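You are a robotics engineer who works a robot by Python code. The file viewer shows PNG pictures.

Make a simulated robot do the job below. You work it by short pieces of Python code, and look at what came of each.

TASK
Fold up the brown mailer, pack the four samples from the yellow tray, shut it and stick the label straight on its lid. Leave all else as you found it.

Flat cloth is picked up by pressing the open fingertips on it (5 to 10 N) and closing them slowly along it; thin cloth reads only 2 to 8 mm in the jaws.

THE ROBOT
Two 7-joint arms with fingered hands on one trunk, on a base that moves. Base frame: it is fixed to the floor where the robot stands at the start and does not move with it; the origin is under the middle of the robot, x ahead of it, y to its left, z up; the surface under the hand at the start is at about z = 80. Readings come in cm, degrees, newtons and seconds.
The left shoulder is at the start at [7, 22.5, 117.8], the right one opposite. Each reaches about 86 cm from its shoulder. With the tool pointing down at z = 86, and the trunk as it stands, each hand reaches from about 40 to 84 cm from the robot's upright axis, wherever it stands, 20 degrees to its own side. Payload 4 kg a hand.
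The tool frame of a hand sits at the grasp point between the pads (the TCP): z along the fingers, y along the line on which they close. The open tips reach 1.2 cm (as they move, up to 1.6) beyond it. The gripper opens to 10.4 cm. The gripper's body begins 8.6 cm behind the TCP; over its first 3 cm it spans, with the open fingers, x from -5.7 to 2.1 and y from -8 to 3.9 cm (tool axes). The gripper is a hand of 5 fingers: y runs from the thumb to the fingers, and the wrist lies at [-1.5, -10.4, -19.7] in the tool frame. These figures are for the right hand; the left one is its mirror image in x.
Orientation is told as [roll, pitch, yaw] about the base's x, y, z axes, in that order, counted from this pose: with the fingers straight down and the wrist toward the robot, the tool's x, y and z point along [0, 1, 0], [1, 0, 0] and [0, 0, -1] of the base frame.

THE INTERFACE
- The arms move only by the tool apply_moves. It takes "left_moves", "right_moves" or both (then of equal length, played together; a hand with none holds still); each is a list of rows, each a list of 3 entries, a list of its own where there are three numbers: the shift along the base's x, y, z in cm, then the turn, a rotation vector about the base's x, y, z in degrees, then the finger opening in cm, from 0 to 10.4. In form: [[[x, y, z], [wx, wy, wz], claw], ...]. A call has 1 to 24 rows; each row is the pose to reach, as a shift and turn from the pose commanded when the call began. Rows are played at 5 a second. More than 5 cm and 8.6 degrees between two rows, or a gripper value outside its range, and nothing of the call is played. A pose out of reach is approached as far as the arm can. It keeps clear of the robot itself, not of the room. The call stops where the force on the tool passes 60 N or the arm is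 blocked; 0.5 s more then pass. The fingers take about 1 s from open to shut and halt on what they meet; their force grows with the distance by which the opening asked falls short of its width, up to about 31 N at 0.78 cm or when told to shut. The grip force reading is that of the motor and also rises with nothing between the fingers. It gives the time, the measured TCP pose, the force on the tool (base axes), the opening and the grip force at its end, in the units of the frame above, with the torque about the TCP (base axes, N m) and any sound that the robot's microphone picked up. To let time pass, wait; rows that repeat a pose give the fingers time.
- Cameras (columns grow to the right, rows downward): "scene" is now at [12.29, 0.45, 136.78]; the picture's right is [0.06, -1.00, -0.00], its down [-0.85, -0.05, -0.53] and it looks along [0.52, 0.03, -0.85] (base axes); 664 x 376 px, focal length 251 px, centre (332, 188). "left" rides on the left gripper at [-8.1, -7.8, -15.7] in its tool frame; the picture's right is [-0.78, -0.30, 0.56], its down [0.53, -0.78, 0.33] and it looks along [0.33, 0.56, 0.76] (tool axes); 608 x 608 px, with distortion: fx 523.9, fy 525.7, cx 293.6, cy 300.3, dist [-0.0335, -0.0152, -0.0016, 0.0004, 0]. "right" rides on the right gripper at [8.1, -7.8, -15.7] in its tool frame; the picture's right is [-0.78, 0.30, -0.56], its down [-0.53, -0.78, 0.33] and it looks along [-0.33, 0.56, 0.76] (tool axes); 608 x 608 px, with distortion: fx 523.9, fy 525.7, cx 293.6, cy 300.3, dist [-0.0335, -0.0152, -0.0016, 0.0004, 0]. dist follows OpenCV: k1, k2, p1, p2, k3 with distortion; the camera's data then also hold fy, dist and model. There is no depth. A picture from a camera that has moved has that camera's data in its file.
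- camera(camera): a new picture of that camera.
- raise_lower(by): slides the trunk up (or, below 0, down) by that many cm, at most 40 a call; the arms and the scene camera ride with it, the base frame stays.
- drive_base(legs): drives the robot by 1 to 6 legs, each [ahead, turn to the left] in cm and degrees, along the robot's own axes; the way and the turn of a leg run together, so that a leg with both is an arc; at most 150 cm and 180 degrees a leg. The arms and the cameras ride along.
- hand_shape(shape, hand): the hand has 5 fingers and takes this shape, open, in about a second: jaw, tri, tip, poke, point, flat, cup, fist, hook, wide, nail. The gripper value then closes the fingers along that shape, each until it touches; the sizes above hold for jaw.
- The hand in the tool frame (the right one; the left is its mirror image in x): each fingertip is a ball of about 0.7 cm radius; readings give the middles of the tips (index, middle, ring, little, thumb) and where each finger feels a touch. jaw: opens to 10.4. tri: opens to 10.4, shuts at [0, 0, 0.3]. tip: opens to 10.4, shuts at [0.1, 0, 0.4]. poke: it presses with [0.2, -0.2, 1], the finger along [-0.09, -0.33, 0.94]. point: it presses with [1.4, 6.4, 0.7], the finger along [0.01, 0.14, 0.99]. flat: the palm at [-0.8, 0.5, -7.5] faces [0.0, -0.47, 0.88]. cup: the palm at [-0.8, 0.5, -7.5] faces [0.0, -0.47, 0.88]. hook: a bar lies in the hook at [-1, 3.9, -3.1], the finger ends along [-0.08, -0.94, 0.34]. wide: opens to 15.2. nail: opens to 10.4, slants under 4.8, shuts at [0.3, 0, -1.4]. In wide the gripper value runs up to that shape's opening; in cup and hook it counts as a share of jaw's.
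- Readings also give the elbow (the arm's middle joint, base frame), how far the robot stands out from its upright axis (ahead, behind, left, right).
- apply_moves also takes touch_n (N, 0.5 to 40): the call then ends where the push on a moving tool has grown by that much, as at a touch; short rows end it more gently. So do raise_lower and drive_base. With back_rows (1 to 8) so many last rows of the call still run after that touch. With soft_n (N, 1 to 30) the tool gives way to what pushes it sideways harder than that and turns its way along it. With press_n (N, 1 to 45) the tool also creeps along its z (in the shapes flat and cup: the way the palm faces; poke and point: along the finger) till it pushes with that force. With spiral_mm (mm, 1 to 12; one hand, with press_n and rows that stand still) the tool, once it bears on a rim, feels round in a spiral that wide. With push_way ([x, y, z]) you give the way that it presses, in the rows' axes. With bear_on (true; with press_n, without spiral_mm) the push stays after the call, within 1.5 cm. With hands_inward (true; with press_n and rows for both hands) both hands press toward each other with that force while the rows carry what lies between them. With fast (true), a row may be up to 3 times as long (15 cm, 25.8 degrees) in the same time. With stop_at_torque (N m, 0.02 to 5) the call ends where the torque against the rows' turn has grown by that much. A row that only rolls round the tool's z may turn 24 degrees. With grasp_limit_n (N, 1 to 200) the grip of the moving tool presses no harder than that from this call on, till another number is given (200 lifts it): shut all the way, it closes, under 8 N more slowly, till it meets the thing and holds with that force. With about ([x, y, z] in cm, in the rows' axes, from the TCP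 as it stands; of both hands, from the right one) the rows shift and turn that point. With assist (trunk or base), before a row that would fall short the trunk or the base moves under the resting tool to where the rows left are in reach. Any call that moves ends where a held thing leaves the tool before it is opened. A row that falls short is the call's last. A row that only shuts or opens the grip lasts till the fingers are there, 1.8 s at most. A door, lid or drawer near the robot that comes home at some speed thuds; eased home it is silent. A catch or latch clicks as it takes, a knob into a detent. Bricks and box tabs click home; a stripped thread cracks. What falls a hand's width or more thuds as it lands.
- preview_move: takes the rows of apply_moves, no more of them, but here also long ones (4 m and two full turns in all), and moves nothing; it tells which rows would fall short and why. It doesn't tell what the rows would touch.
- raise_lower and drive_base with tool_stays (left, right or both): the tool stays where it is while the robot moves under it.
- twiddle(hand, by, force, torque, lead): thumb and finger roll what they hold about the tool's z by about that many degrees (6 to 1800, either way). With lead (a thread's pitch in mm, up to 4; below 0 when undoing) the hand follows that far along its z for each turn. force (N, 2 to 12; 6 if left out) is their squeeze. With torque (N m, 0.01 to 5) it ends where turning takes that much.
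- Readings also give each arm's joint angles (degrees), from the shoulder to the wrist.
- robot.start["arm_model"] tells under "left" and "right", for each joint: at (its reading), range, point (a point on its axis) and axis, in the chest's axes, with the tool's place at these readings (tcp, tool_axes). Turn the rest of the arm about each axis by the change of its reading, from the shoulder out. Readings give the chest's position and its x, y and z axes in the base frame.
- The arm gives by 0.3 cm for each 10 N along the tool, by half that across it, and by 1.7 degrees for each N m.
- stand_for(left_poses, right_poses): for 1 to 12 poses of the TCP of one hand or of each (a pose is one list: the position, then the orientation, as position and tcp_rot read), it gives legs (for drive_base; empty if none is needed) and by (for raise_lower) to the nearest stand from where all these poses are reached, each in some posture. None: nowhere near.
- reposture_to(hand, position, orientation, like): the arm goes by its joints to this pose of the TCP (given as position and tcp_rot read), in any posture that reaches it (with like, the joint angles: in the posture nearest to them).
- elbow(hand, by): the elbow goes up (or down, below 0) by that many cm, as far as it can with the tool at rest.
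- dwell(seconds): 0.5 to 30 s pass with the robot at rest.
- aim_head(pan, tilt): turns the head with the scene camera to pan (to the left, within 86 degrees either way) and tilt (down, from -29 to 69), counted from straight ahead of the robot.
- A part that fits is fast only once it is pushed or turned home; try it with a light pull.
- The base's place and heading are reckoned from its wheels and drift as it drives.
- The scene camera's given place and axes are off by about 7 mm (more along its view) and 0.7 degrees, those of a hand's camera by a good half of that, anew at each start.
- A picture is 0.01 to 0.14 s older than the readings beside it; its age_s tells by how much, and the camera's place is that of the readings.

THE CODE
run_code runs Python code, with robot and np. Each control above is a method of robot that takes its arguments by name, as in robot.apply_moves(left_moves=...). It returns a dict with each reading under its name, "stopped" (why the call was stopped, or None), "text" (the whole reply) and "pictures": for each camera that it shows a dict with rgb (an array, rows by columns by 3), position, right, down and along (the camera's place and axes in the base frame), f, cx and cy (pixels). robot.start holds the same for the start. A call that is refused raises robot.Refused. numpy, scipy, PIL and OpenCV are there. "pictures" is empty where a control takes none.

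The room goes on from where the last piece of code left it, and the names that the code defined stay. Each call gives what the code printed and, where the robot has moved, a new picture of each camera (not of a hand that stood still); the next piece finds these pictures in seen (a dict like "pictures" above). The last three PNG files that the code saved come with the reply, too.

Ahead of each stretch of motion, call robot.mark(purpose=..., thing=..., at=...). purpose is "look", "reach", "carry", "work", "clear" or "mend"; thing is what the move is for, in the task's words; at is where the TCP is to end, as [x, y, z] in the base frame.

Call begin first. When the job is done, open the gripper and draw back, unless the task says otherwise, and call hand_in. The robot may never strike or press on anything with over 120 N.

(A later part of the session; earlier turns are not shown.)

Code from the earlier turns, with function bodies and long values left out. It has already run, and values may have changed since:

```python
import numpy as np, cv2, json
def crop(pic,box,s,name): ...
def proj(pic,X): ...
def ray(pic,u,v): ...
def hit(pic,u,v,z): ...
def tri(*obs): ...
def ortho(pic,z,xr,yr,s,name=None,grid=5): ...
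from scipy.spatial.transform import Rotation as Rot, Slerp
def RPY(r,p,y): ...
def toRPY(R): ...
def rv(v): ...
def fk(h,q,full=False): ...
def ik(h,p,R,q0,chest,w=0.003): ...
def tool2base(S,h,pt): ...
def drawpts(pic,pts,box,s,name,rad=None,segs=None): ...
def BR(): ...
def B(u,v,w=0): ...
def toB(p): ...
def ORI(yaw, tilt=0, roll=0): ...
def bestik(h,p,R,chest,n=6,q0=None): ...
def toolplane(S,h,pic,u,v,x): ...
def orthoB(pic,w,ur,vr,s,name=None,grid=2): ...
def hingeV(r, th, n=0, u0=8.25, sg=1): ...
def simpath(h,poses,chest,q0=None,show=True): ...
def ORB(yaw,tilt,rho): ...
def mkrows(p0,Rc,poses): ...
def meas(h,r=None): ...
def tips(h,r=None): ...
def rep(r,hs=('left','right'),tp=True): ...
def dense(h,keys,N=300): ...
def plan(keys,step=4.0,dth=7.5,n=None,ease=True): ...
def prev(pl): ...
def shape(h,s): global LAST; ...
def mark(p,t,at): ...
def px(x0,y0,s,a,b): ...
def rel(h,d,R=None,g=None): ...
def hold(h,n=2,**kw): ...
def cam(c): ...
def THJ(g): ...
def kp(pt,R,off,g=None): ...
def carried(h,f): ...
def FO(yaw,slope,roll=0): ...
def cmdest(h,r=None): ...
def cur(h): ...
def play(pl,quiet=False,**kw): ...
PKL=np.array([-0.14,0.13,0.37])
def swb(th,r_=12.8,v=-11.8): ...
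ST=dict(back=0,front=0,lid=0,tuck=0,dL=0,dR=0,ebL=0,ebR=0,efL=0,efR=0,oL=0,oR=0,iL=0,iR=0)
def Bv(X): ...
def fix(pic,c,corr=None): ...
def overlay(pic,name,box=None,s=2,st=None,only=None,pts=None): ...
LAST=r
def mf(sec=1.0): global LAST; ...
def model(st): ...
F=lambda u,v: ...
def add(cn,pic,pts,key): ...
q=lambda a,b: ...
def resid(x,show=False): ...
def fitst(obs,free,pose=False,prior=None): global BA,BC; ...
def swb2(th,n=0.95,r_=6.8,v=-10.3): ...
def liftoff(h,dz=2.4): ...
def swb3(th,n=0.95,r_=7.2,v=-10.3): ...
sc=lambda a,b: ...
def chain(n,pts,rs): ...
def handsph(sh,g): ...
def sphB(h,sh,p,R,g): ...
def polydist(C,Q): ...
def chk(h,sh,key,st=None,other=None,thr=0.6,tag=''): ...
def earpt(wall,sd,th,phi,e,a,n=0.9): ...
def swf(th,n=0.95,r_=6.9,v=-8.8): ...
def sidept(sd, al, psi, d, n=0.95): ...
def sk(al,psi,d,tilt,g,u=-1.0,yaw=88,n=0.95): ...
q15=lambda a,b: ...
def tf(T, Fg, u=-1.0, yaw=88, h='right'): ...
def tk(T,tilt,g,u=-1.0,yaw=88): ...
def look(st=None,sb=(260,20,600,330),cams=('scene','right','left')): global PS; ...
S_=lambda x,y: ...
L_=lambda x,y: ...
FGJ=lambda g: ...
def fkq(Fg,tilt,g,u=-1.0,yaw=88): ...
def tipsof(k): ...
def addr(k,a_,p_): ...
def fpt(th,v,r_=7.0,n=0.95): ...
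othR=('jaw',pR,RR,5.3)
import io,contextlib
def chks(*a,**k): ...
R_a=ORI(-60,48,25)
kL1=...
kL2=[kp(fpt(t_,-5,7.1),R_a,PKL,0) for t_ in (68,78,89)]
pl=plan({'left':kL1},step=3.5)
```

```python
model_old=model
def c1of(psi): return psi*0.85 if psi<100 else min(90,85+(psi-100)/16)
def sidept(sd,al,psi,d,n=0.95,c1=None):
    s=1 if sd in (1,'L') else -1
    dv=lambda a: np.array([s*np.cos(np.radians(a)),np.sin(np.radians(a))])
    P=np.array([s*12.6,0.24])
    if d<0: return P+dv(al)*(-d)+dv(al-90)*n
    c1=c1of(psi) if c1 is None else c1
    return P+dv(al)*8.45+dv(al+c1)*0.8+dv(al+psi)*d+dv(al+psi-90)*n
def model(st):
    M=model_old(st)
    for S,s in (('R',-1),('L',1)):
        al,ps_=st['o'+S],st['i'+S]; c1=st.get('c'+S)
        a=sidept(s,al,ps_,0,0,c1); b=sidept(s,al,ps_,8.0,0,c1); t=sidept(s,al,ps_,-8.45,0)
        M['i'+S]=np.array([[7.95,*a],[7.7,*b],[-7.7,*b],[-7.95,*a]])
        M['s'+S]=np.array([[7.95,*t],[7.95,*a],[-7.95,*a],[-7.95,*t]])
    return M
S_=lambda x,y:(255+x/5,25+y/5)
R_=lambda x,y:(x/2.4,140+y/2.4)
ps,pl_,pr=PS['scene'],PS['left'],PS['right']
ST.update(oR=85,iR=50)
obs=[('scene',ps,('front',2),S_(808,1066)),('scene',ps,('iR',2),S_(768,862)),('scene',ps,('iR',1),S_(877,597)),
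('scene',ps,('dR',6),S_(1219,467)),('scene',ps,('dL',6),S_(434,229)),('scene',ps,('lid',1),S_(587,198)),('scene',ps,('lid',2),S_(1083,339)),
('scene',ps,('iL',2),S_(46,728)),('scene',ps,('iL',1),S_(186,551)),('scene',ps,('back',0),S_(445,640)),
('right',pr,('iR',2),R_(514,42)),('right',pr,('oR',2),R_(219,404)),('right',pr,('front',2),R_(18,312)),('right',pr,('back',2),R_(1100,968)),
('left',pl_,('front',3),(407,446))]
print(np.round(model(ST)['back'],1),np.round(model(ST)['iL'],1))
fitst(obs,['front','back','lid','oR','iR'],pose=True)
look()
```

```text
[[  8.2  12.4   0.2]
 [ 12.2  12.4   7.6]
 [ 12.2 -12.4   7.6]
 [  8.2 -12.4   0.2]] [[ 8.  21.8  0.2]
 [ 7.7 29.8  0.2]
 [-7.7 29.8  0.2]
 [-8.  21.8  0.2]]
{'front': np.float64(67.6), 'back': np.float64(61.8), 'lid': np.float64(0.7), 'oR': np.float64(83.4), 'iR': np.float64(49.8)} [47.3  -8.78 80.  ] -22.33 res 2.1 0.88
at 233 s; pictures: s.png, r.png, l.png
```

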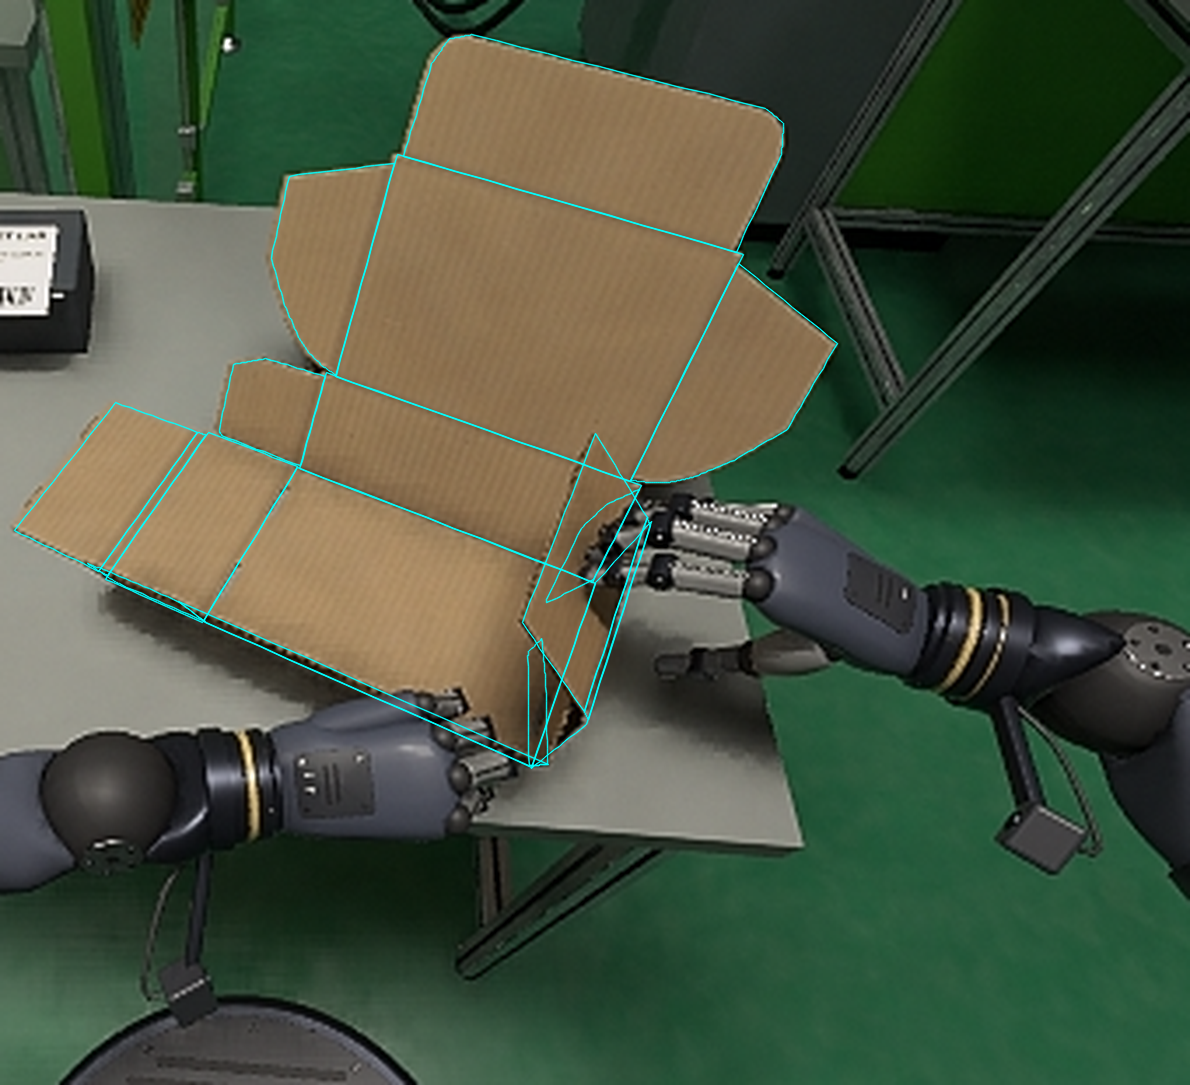

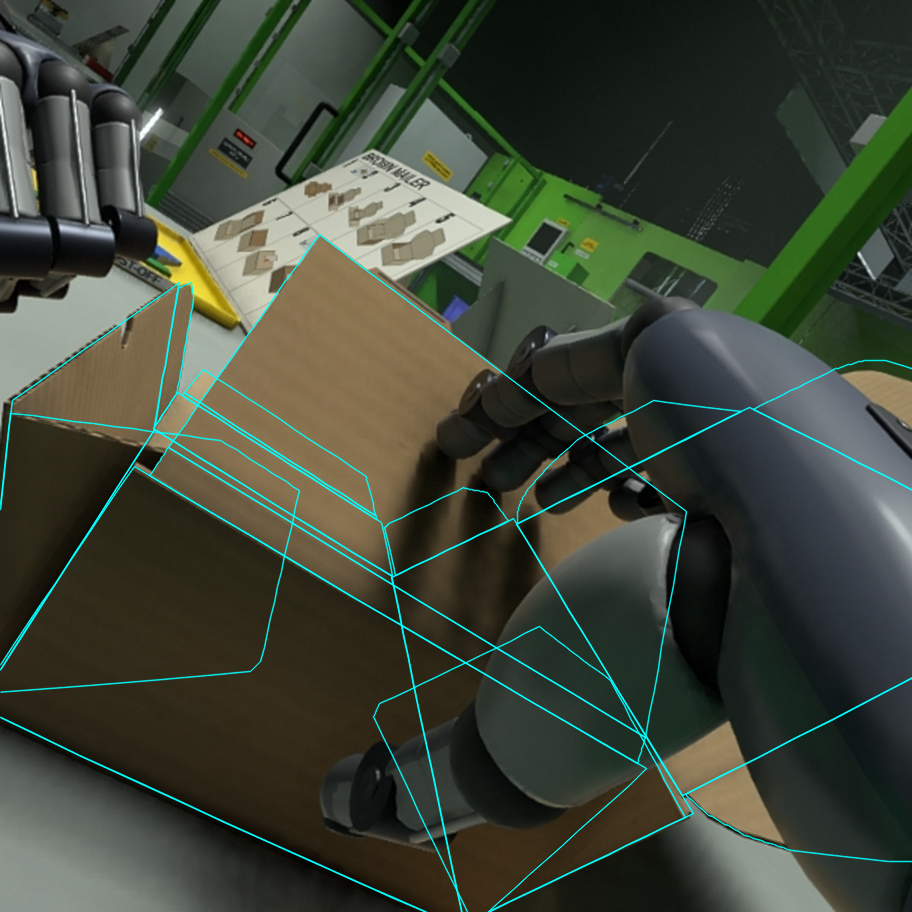

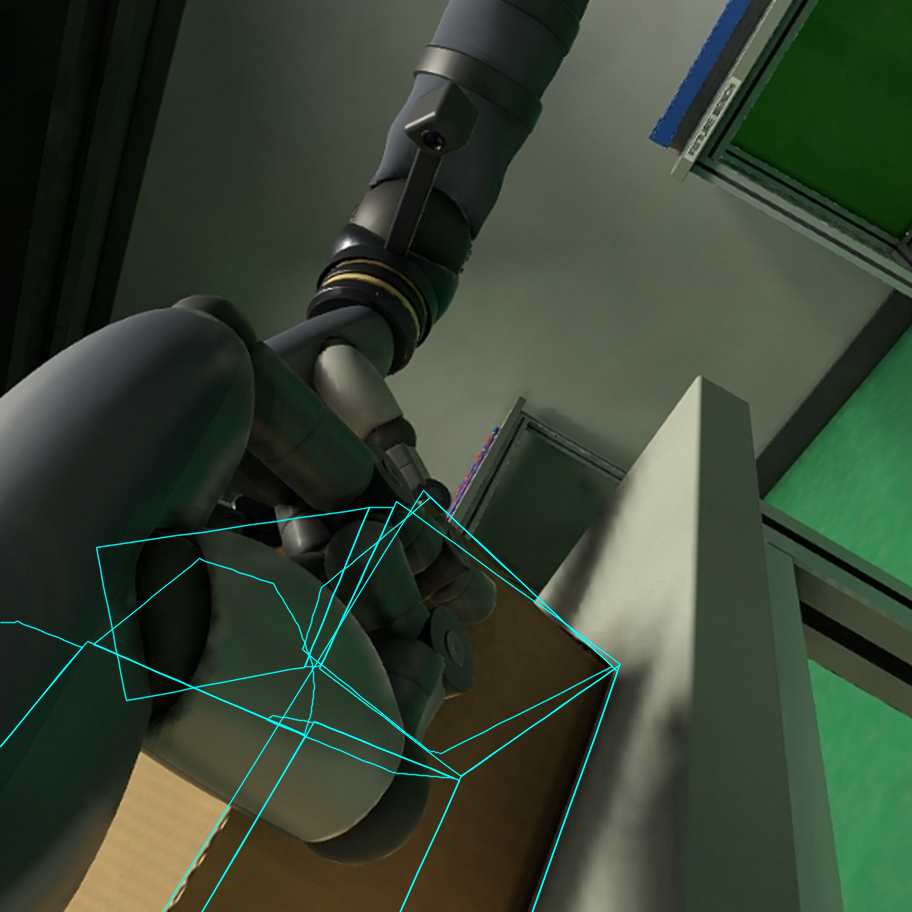

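```python
ST.update(ebR=92,efR=92)
def earpinch(wall,th,g,e=2.3,a=6.3,dn=35,back=0.0,dth=0.0,dw=0.0,sd=1):
    t=np.radians(th); s=1 if wall=='back' else -1
    d=np.array([s*np.cos(t),0,np.sin(t)]); nin=np.array([-s*np.sin(t),0,np.cos(t)])
    P=np.array([s*8.25,sd*(12.37+e),0.24+dw])+d*a-nin*0.125
    t=np.radians(th+dth); d=np.array([s*np.cos(t),0,np.sin(t)]); nin=np.array([-s*np.sin(t),0,np.cos(t)])
    y=-s*nin; z=-np.cos(np.radians(dn))*np.array([0,sd,0.])-np.sin(np.radians(dn))*d; x=np.cross(y,z)
    R=BR()@np.c_[x,y,z]
    return (B(*(P-z*back)),R,g)
pR,RR=meas('right')[:2]; othR=('jaw',pR,RR,8.3)
for tag,k,s_ in [('f out',earpinch('front',67.6,10.4,back=10),{}),('f in',earpinch('front',67.6,4),{}),('f up',earpinch('front',90,0.3),dict(front=90)),
   ('b out',earpinch('back',61.8,5,back=8),{}),('b in',earpinch('back',61.8,4),{}),('b up',earpinch('back',90,0.3,dth=8),dict(back=90))]:
    print(tag,np.round(k[0],1),'wrist',np.round(k[0]+k[1]@np.array([1.5,-10.4,-19.7]),1),'cam',np.round(k[0]+k[1]@np.array([-8.1,-7.8,-15.7]),1),chks('left','jaw',k,s_,other=othR,thr=1.0))
ks=[rel('left',[-2.5,2,4])[0] if isinstance(rel('left',[-2.5,2,4]),list) else rel('left',[-2.5,2,4])]
kZ0=ks+[earpinch('front',67.6,0,back=10)]
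full=kZ0+[earpinch('front',67.6,0),earpinch('front',90,0),earpinch('front',88,0,back=9),earpinch('back',61.8,0,back=9),earpinch('back',61.8,0),earpinch('back',90,0,dth=8)]
pl=plan({'left':full},step=12,dth=25); print(len(pl['left'])); prev(pl)
```

```text
f out [44.  17.3 91.3] wrist [38.  38.1 96.7] cam [ 34.9  29.9 102.8] 
f in [42.9  8.9 86. ] wrist [36.9 29.7 91.4] cam [33.9 21.5 97.5] 
f up [45.1  8.  86.5] wrist [42.  27.6 96.6] cam [ 41.   18.5 102.2] efL/th 0.3; efL/thtip 0.3; efL/idx 0.2; efL/idxtip 0.1; efL/mid 0.2; efL/midtip 0.1; efL/ring 0.2; efL/ringtip 0.1; efL/lit 0.2; efL/littip 0.1
b out [67.9  5.7 89.8] wrist [ 70.2  23.1 103.6] cam [ 71.5  13.1 107.2] 
b in [63.4  0.5 85.7] wrist [65.7 17.9 99.5] cam [ 67.    7.9 103.2] 
b up [60.6  1.6 86.5] wrist [56.3 21.8 95.1] cam [ 54.6  13.  100.9] ebL/th 0.1; ebL/thtip -0.0; ebL/idx 0.3; ebL/idxtip 0.3; ebL/mid 0.5; ebL/midtip 0.5; ebL/ring 0.7; ebL/ringtip 0.6; ebL/lit 0.7; ebL/littip 0.7
12
12 rows; every row is in reach
at 233 s; pictures: scene
```

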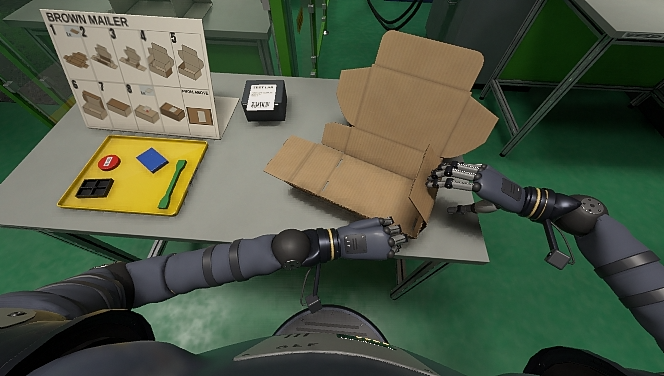

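```python
pl=plan({'left':kZ0},step=4.5)
for k in pl['left']:
    s_=chks('left','poke',k,None,other=othR,thr=1.0)
    if s_: print(np.round(toB(k[0]),1),s_)
mark('reach','brown mailer: front wall by its left ear',earpinch('front',67.6,4)[0])
r=play(pl,quiet=True)
shape('left','jaw')
pl=plan({'left':[earpinch('front',67.6,6,back=4),earpinch('front',67.6,3.5)]},step=3)
r=play(pl)
look(sb=(220,20,560,330))
```

```text
left jaw [[-0.51, 5.3, 0.29], [0.98, 5.48, 0.47], [2.74, 4.77, 0.17], [4.29, 4.85, -1.52], [-0.01, -5.5, 0.34]] 9.76
t 238.3 stopped: None | chest [-0.08, -0.03, 117.6]
  left tcpB [-10.74  14.68   5.58] rot [-54.7, -22.6, -22.3] F [0.3, 0.4, 0.1] T [0.0, 0.03, 0.01] w 3.94 10.8 q [63.9, 60.9, -109.5, 108.7, 48.5, 23.1, 59.7] elb [22.41, 50.7, 109.72]
     tipsB [[-8.52, 13.98, 6.73], [-7.89, 14.97, 5.56], [-7.54, 16.21, 4.47], [-7.11, 18.13, 3.99], [-13.22, 14.49, 4.37]]
  > right_touch: [-, [-1.57, 4.75, 1.16], -, -, -]
  > left joints allow a turn about the tool's z of: [360.0, -10.0]
at 238 s; pictures: scene, left, s.png, r.png, l.png
```

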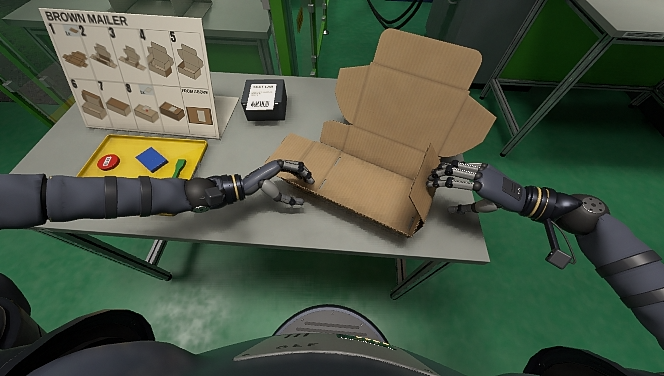

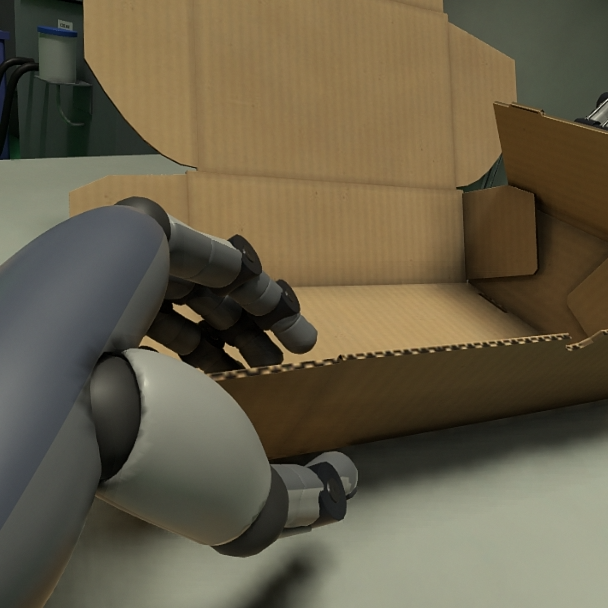

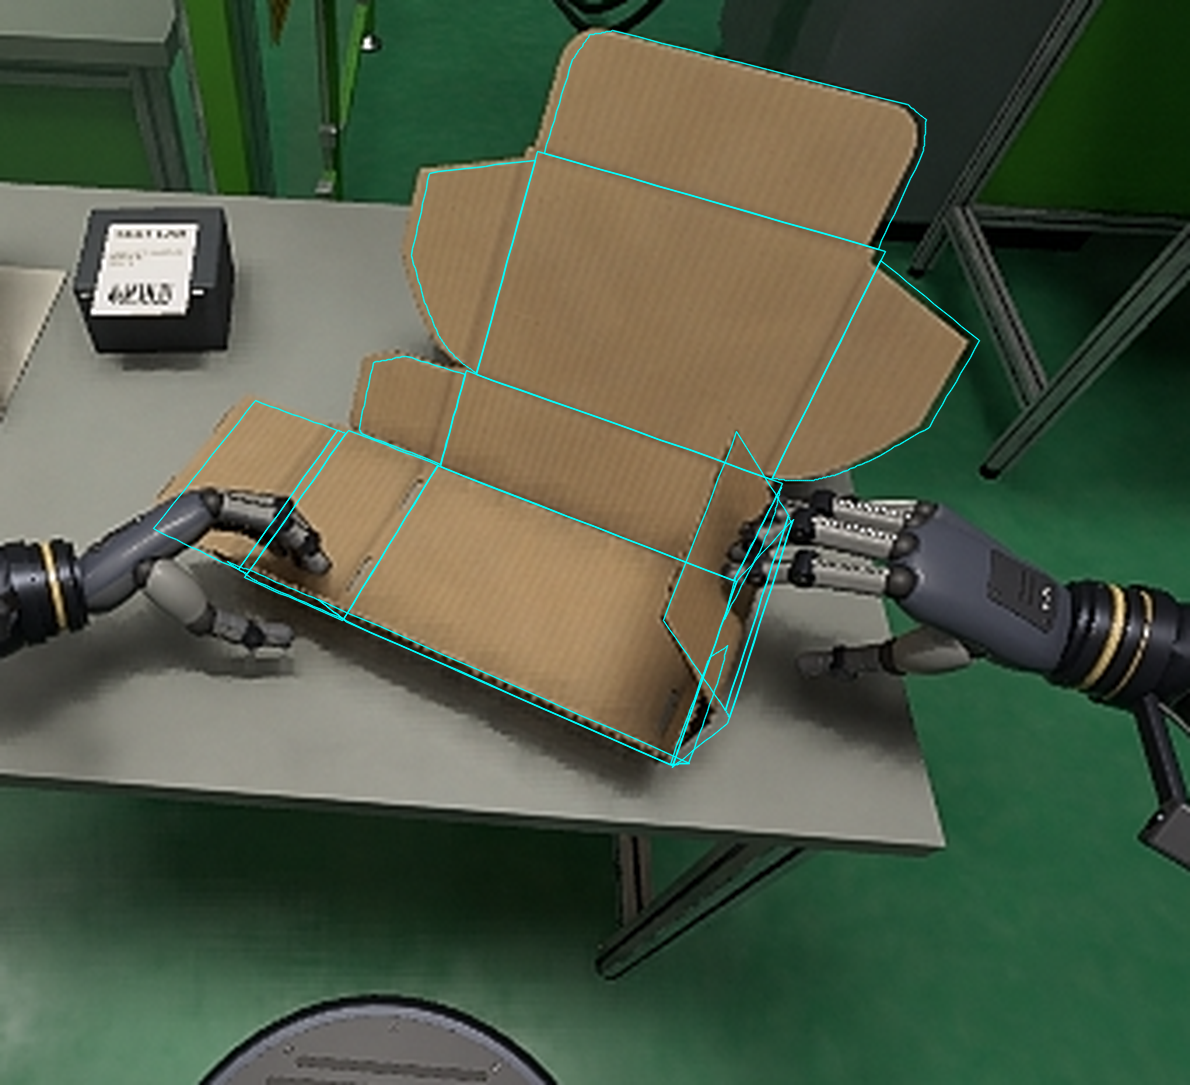

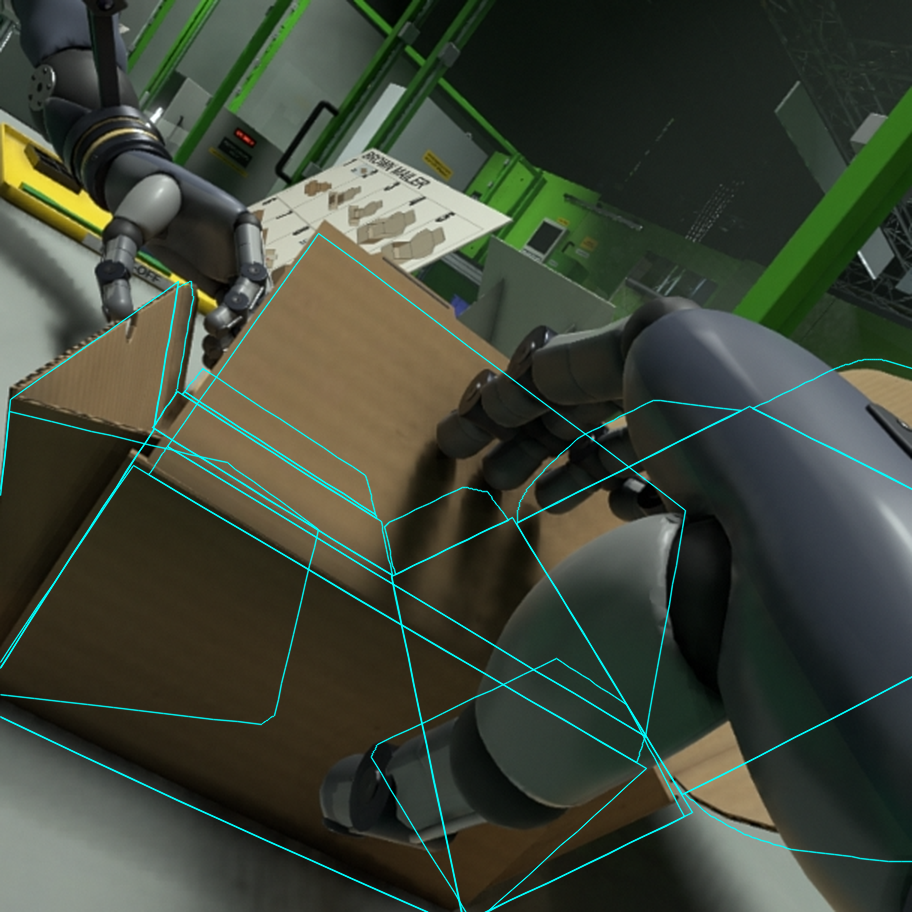

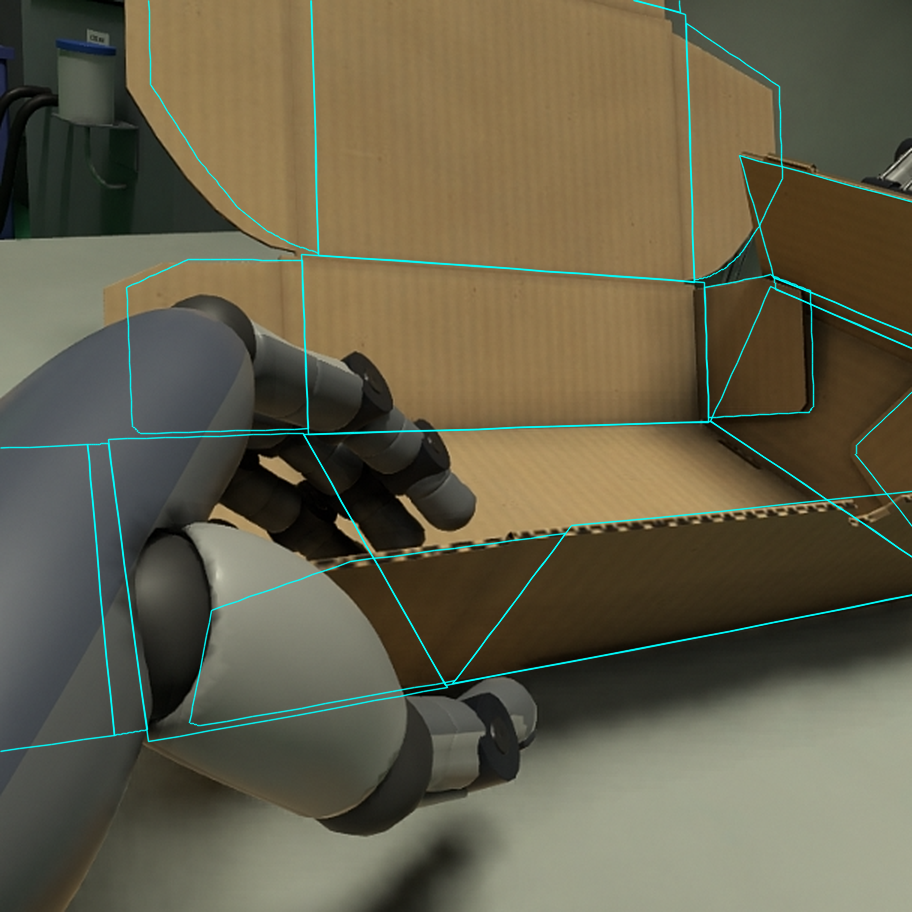

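```python
BC=B(0,0.9,0)
mark('work','brown mailer: set front wall upright',earpinch('front',91,0,e=1.4)[0])
k=earpinch('front',67.6,0,e=1.4)
r=play({'left':[k]},grasp_limit_n=15)
pl=plan({'left':[earpinch('front',t_,0,e=1.4,dw=-0.15,dth=d_) for t_,d_ in ((75,1),(83,2),(91,3))]},dth=6)
r=play(pl)
_=mf(1.0)
look(dict(front=90),sb=(220,20,560,330))
```

```text
t 239.0 stopped: None | chest [-0.08, -0.03, 117.6]
  left tcpB [-10.72  13.6    6.16] rot [-55.0, -22.3, -22.4] F [0.8, 0.4, -0.3] T [-0.01, 0.01, -0.02] w 2.02 0.0 q [64.8, 61.4, -109.7, 109.6, 48.4, 22.4, 60.7] elb [22.51, 50.94, 109.8]
     tipsB [[-9.25, 12.88, 7.03], [-8.81, 13.96, 5.7], [-8.13, 15.11, 4.88], [-7.85, 17.0, 4.27], [-12.42, 13.41, 5.31]]
  > right_touch: [-, [-1.45, 4.92, 1.2], -, -, -]
  > left joints allow a turn about the tool's z of: [360.0, -10.0]
t 240.9 stopped: None | chest [-0.08, -0.04, 117.6]
  left tcpB [-8.48 13.94  6.55] rot [-54.8, 4.1, -22.2] F [0.1, -0.1, 2.8] T [-0.05, -0.09, -0.05] w 0.01 14.9 q [96.5, 48.2, -138.5, 107.1, 44.1, 15.1, 100.1] elb [29.76, 46.1, 118.72]
     tipsB [[-8.05, 13.3, 6.86], [-8.2, 14.2, 5.51], [-8.24, 15.42, 4.23], [-8.5, 17.39, 3.72], [-9.36, 13.62, 6.55]]
  > left_touch: [[-0.57, -0.16, 0.45], [0.96, -0.12, 0.57], [2.82, -0.11, 0.27], [4.27, -0.43, -1.07], [-0.13, -0.37, 0.2]]
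  > right_touch: [-, [-1.56, 4.95, 1.24], -, -, -]
  > left joints allow a turn about the tool's z of: [340.0, -20.0]
['left_mean force: [0.58, 0.26, 1.34]', 'left_touch: [[-0.6, -0.08, 0.49], [1.03, -0.06, 0.39], [2.7, -0.11, 0.14], [4.3, -0.46, -1.16], [-0.11, -0.44, 0.2]]', 'right_mean force: [-0.7, -0.33, 0.56]', 'right_touch: [-, [-1.35, 4.92, 1.24], -, -, -]']
at 242 s; pictures: scene, left, s.png, r.png, l.png
```

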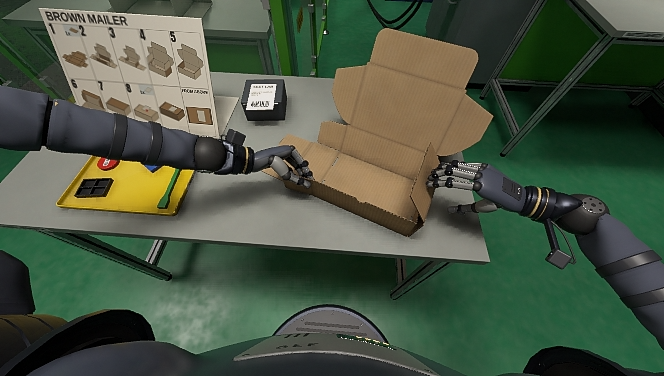

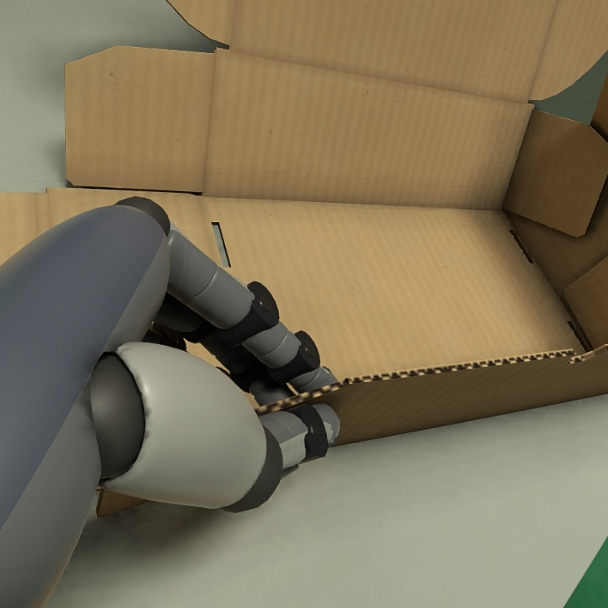

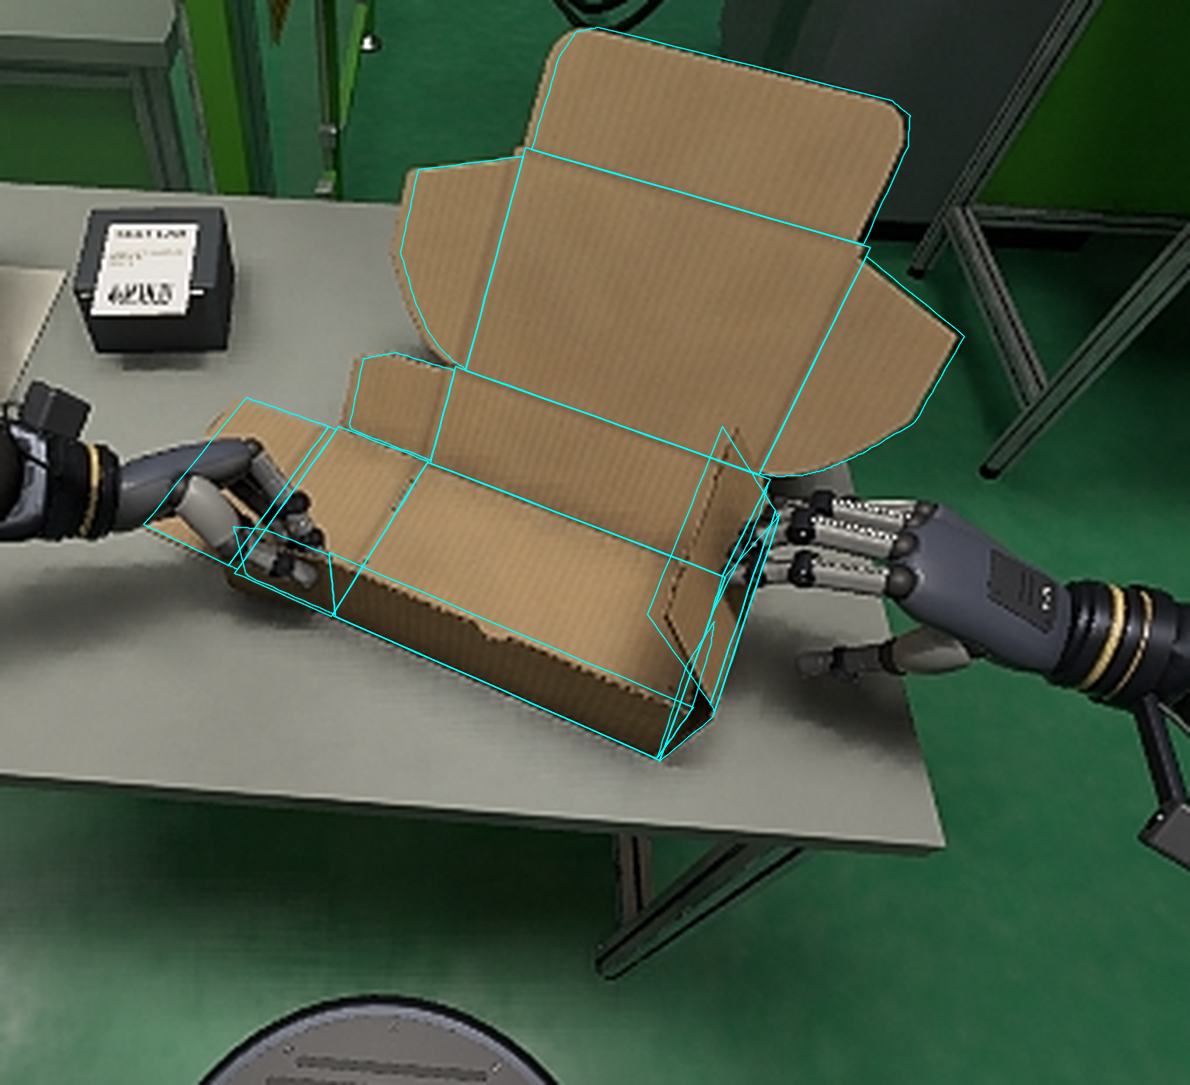

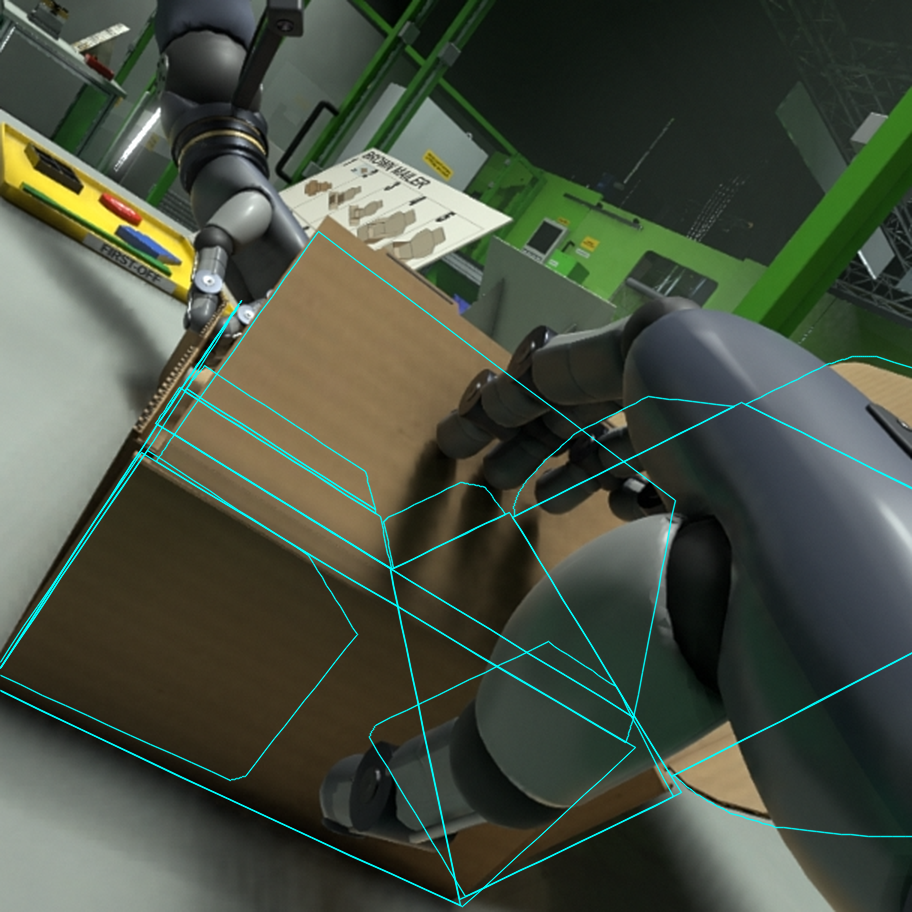

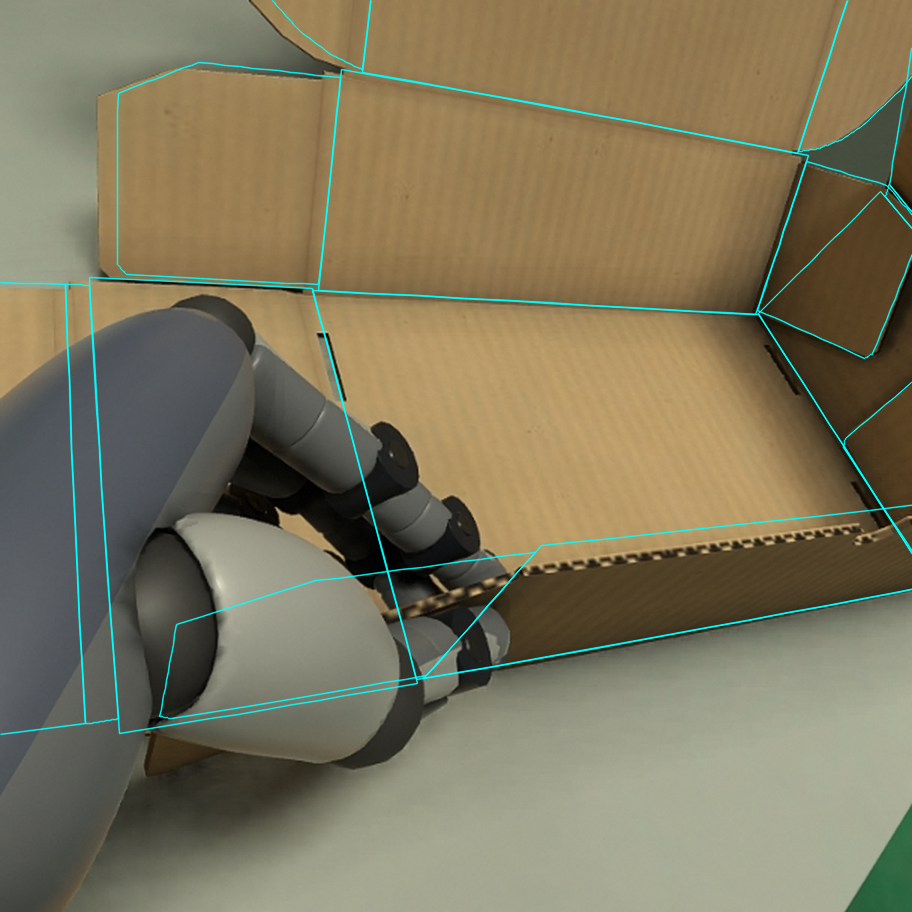

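```python
BC=B(0,0.4,0)
kc=cur('left')
k1=(kc[0],kc[1],5.0)
kk=[earpinch('front',84,5.5,e=1.0,back=4.5),earpinch('front',84,5.5,e=1.0,back=9.5)]
kb=[earpinch('back',62,5,back=8.5),earpinch('back',62,4,back=4)]
mid=((kk[1][0]+kb[0][0])/2+[0,0,1.0],Rot.from_matrix([kk[1][1],kb[0][1]]).mean().as_matrix(),5.2)
pl=plan({'left':kk+[mid]+kb},step=3.8)
for k in pl['left']:
    s_=chks('left','jaw',(k[0],k[1],5.0),dict(front=78),thr=0.8)
    if s_: print(np.round(toB(k[0]),1),s_)
prev(pl)
mark('reach','brown mailer: back wall by its left ear',earpinch('back',62,4)[0])
r=play({'left':[(kc[0],kc[1],2.5),k1]},quiet=True)
pl=plan({'left':kk+[mid]+kb},step=3.8)
r=play(pl)
look(dict(front=77),sb=(220,20,560,330))
```

```text
12 rows; left hand would fall short: row 10, 11, 12 (row 10: joint 3, 7 at its end (1 is at the shoulder); short by 0.5 cm and 1.0 degrees; another posture of the arm reaches the last pose; with assist the robot looks for a place from which the rows are in reach)
t 246.8 stopped: None | chest [0.02, -0.01, 117.89]
  left tcpB [12.69 21.98 10.45] rot [-55.3, 24.8, -22.2] F [-0.5, -0.5, 0.3] T [0.0, -0.01, 0.0] w 5.12 0.1 q [82.4, 7.4, -137.8, 13.8, 7.5, 72.3, 173.6] elb [39.45, 25.28, 111.97]
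     tipsB [[15.69, 21.32, 9.37], [15.04, 22.25, 8.15], [14.69, 23.47, 7.05], [14.76, 25.46, 6.45], [9.58, 21.71, 11.77]]
  > left hand out of reach, approached as far as the arm can: row 10 (row 10: joint 3, 7 at its end (1 is at the shoulder); short by 0.8 cm and 1.0 degrees)
  > right_touch: [-, [-1.56, 4.9, 1.21], -, -, -]
  > left joints allow a turn about the tool's z of: [0.0, 0.0]
at 247 s; pictures: scene, left, s.png, r.png, l.png
```

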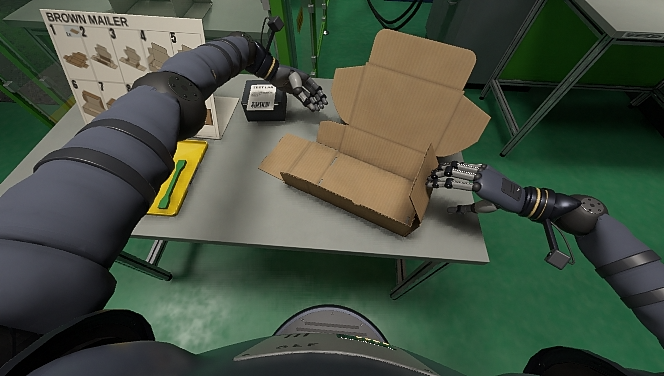

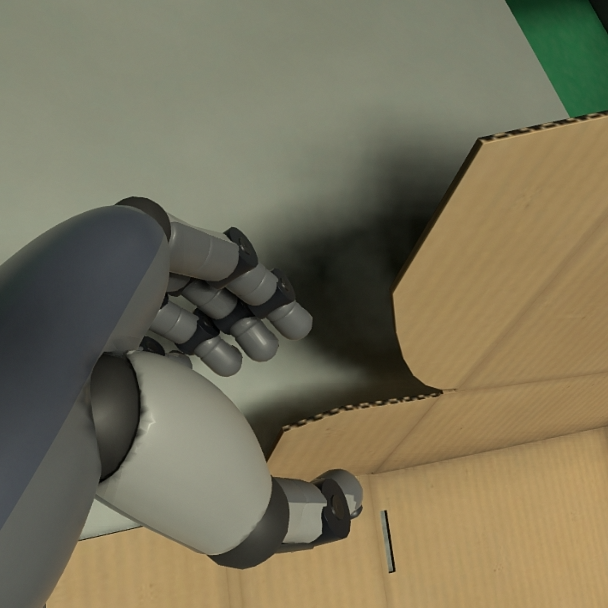

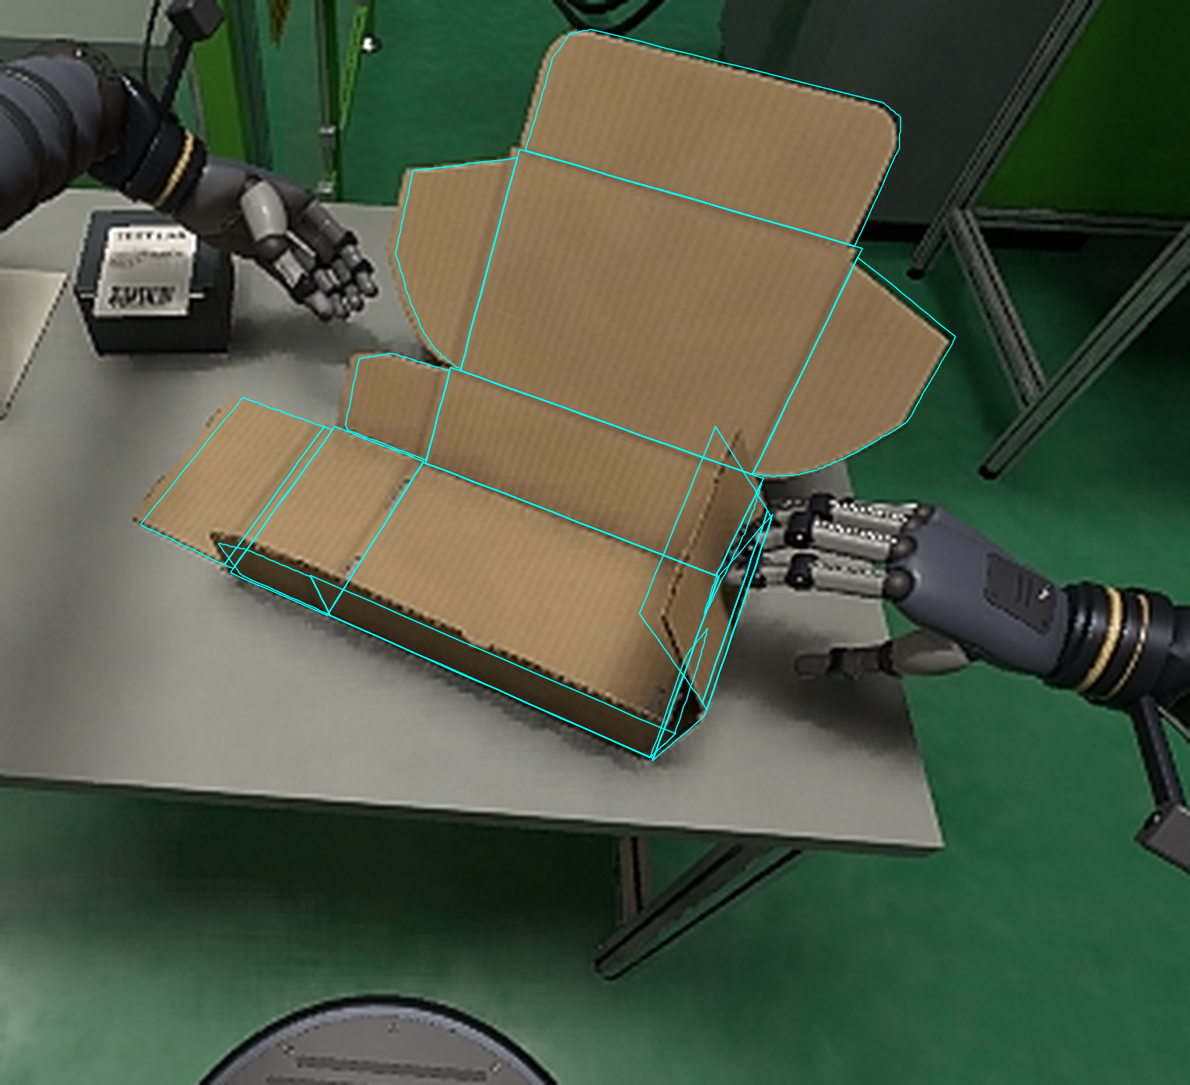

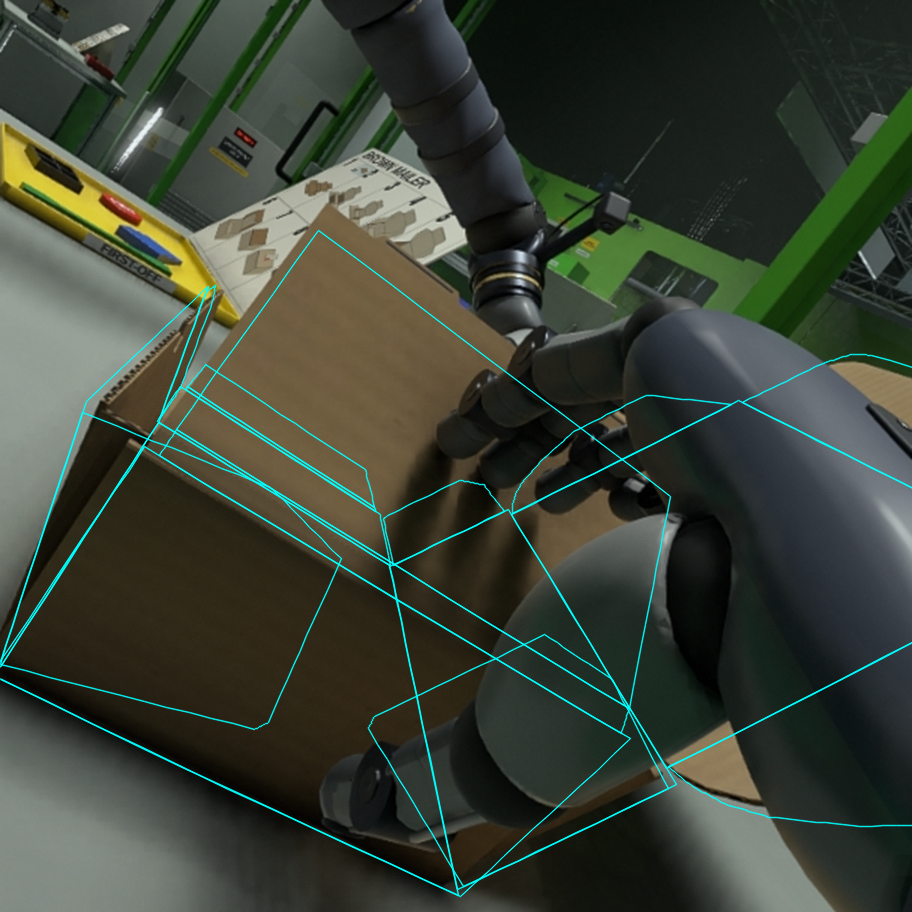

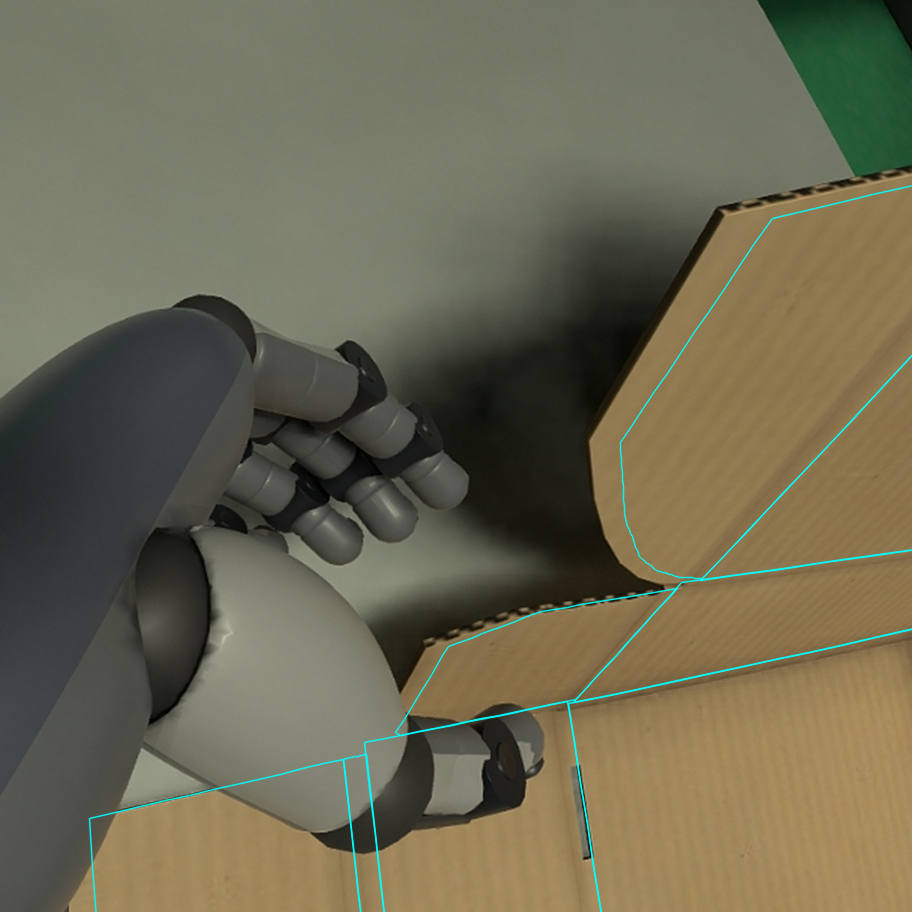

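```python
ps,pl_,pr=PS['scene'],PS['left'],PS['right']
S_=lambda x,y:(220+x/3.5,20+y/3.5)
H_=lambda x,y:(x/1.5,y/1.5)
ST.update(front=80,oR=80,iR=46)
obs=[('scene',ps,('iR',2),S_(664,620)),('scene',ps,('iR',1),S_(739,432)),
('scene',ps,('dR',6),S_(950,340)),('scene',ps,('dL',6),S_(405,173)),('scene',ps,('iL',2),S_(135,519)),
('right',pr,('iR',2),H_(329,202)),('right',pr,('oR',2),H_(128,438)),('right',pr,('front',2),H_(104,400)),
('left',pl_,('dL',6),H_(722,212)),('left',pl_,('dL',5),H_(594,440)),('left',pl_,('ebL',3),H_(428,646)),('left',pl_,F(6.05,12.25),H_(572,766)),('left',pl_,F(2.7,12.25),H_(581,859))]
fitst(obs,['front','back','lid','oR','iR'],pose=True)
for dn in (35,20,50):
    ks=[earpinch('back',62,4,back=4,dn=dn),earpinch('back',62,4,dn=dn),earpinch('back',76,4,dth=3,dn=dn),earpinch('back',90,4,dth=8,dn=dn)]
    print(dn); prev(plan({'left':ks},step=3))
```

```text
{'front': np.float64(81.7), 'back': np.float64(59.9), 'lid': np.float64(2.2), 'oR': np.float64(78.8), 'iR': np.float64(44.3)} [47.75 -6.99 80.  ] -22.81 res 3.1 1.01
35
9 rows; every row is in reach
20
10 rows; every row is in reach
50
10 rows; left hand would fall short: row 2, 3, 4 (row 2: joint 3, 7 at its end (1 is at the shoulder); short by 1.0 cm and 4.0 degrees; another posture of the arm reaches the last pose; with assist the robot looks for a place from which the rows are in reach)
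at 247 s; pictures: scene
```

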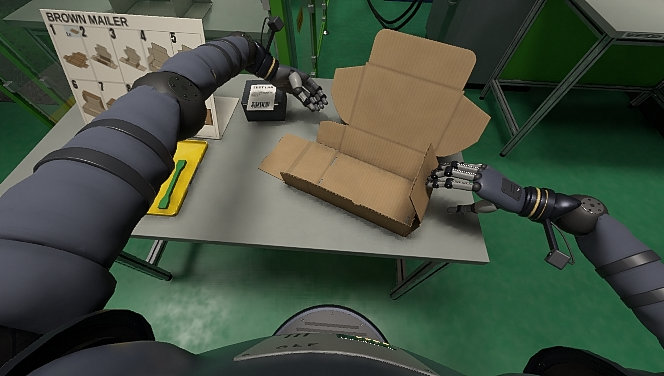

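```python
ks=[earpinch('back',60,4,back=4,dn=30,e=2.0),earpinch('back',60,3,dn=28,e=2.0)]
pl=plan({'left':ks},step=3)
for k in pl['left']:
    s_=chks('left','jaw',k,None,thr=0.6)
    if s_: print(np.round(toB(k[0]),1),s_)
r=play(pl)
k=earpinch('back',60,0,dn=28,e=2.0)
mark('work','brown mailer: set back wall upright and hold it',earpinch('back',90,0,e=2.0)[0])
r=play({'left':[k,k,k]},grasp_limit_n=28)
```

```text
t 247.4 stopped: None | chest [0.01, 0.02, 117.89]
  left tcpB [12.63 20.98  9.94] rot [-56.0, 25.5, -22.1] F [1.1, -0.1, 0.1] T [0.03, 0.02, -0.02] w 4.21 4.2 q [83.1, 7.8, -140.3, 16.9, 10.4, 70.3, 173.6] elb [39.33, 25.99, 112.56]
     tipsB [[15.19, 20.36, 9.01], [14.67, 21.24, 7.72], [14.11, 22.53, 6.72], [14.17, 24.35, 6.02], [9.99, 20.71, 10.95]]
  > left hand out of reach, approached as far as the arm can: row 1 (row 1: joint 3, 7 at its end (1 is at the shoulder); short by 0.7 cm and 1.0 degrees)
  > right_touch: [-, [-1.64, 4.8, 1.19], -, -, -]
  > left joints allow a turn about the tool's z of: [0.0, 0.0]
Traceback (most recent call last):
  File "code99", line 9, in <module>
    r=play({'left':[k,k,k]},grasp_limit_n=28)
  File "code32", line 10, in play
    r=_play(pl,quiet,**kw)
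  File "code10", line 50, in play
    r=robot.apply_moves(**args,**kw); LAST=r; LOG.append(r)
Refused: row 1 steps farther than a row can; nothing moved
at 247 s; pictures: scene, left
```

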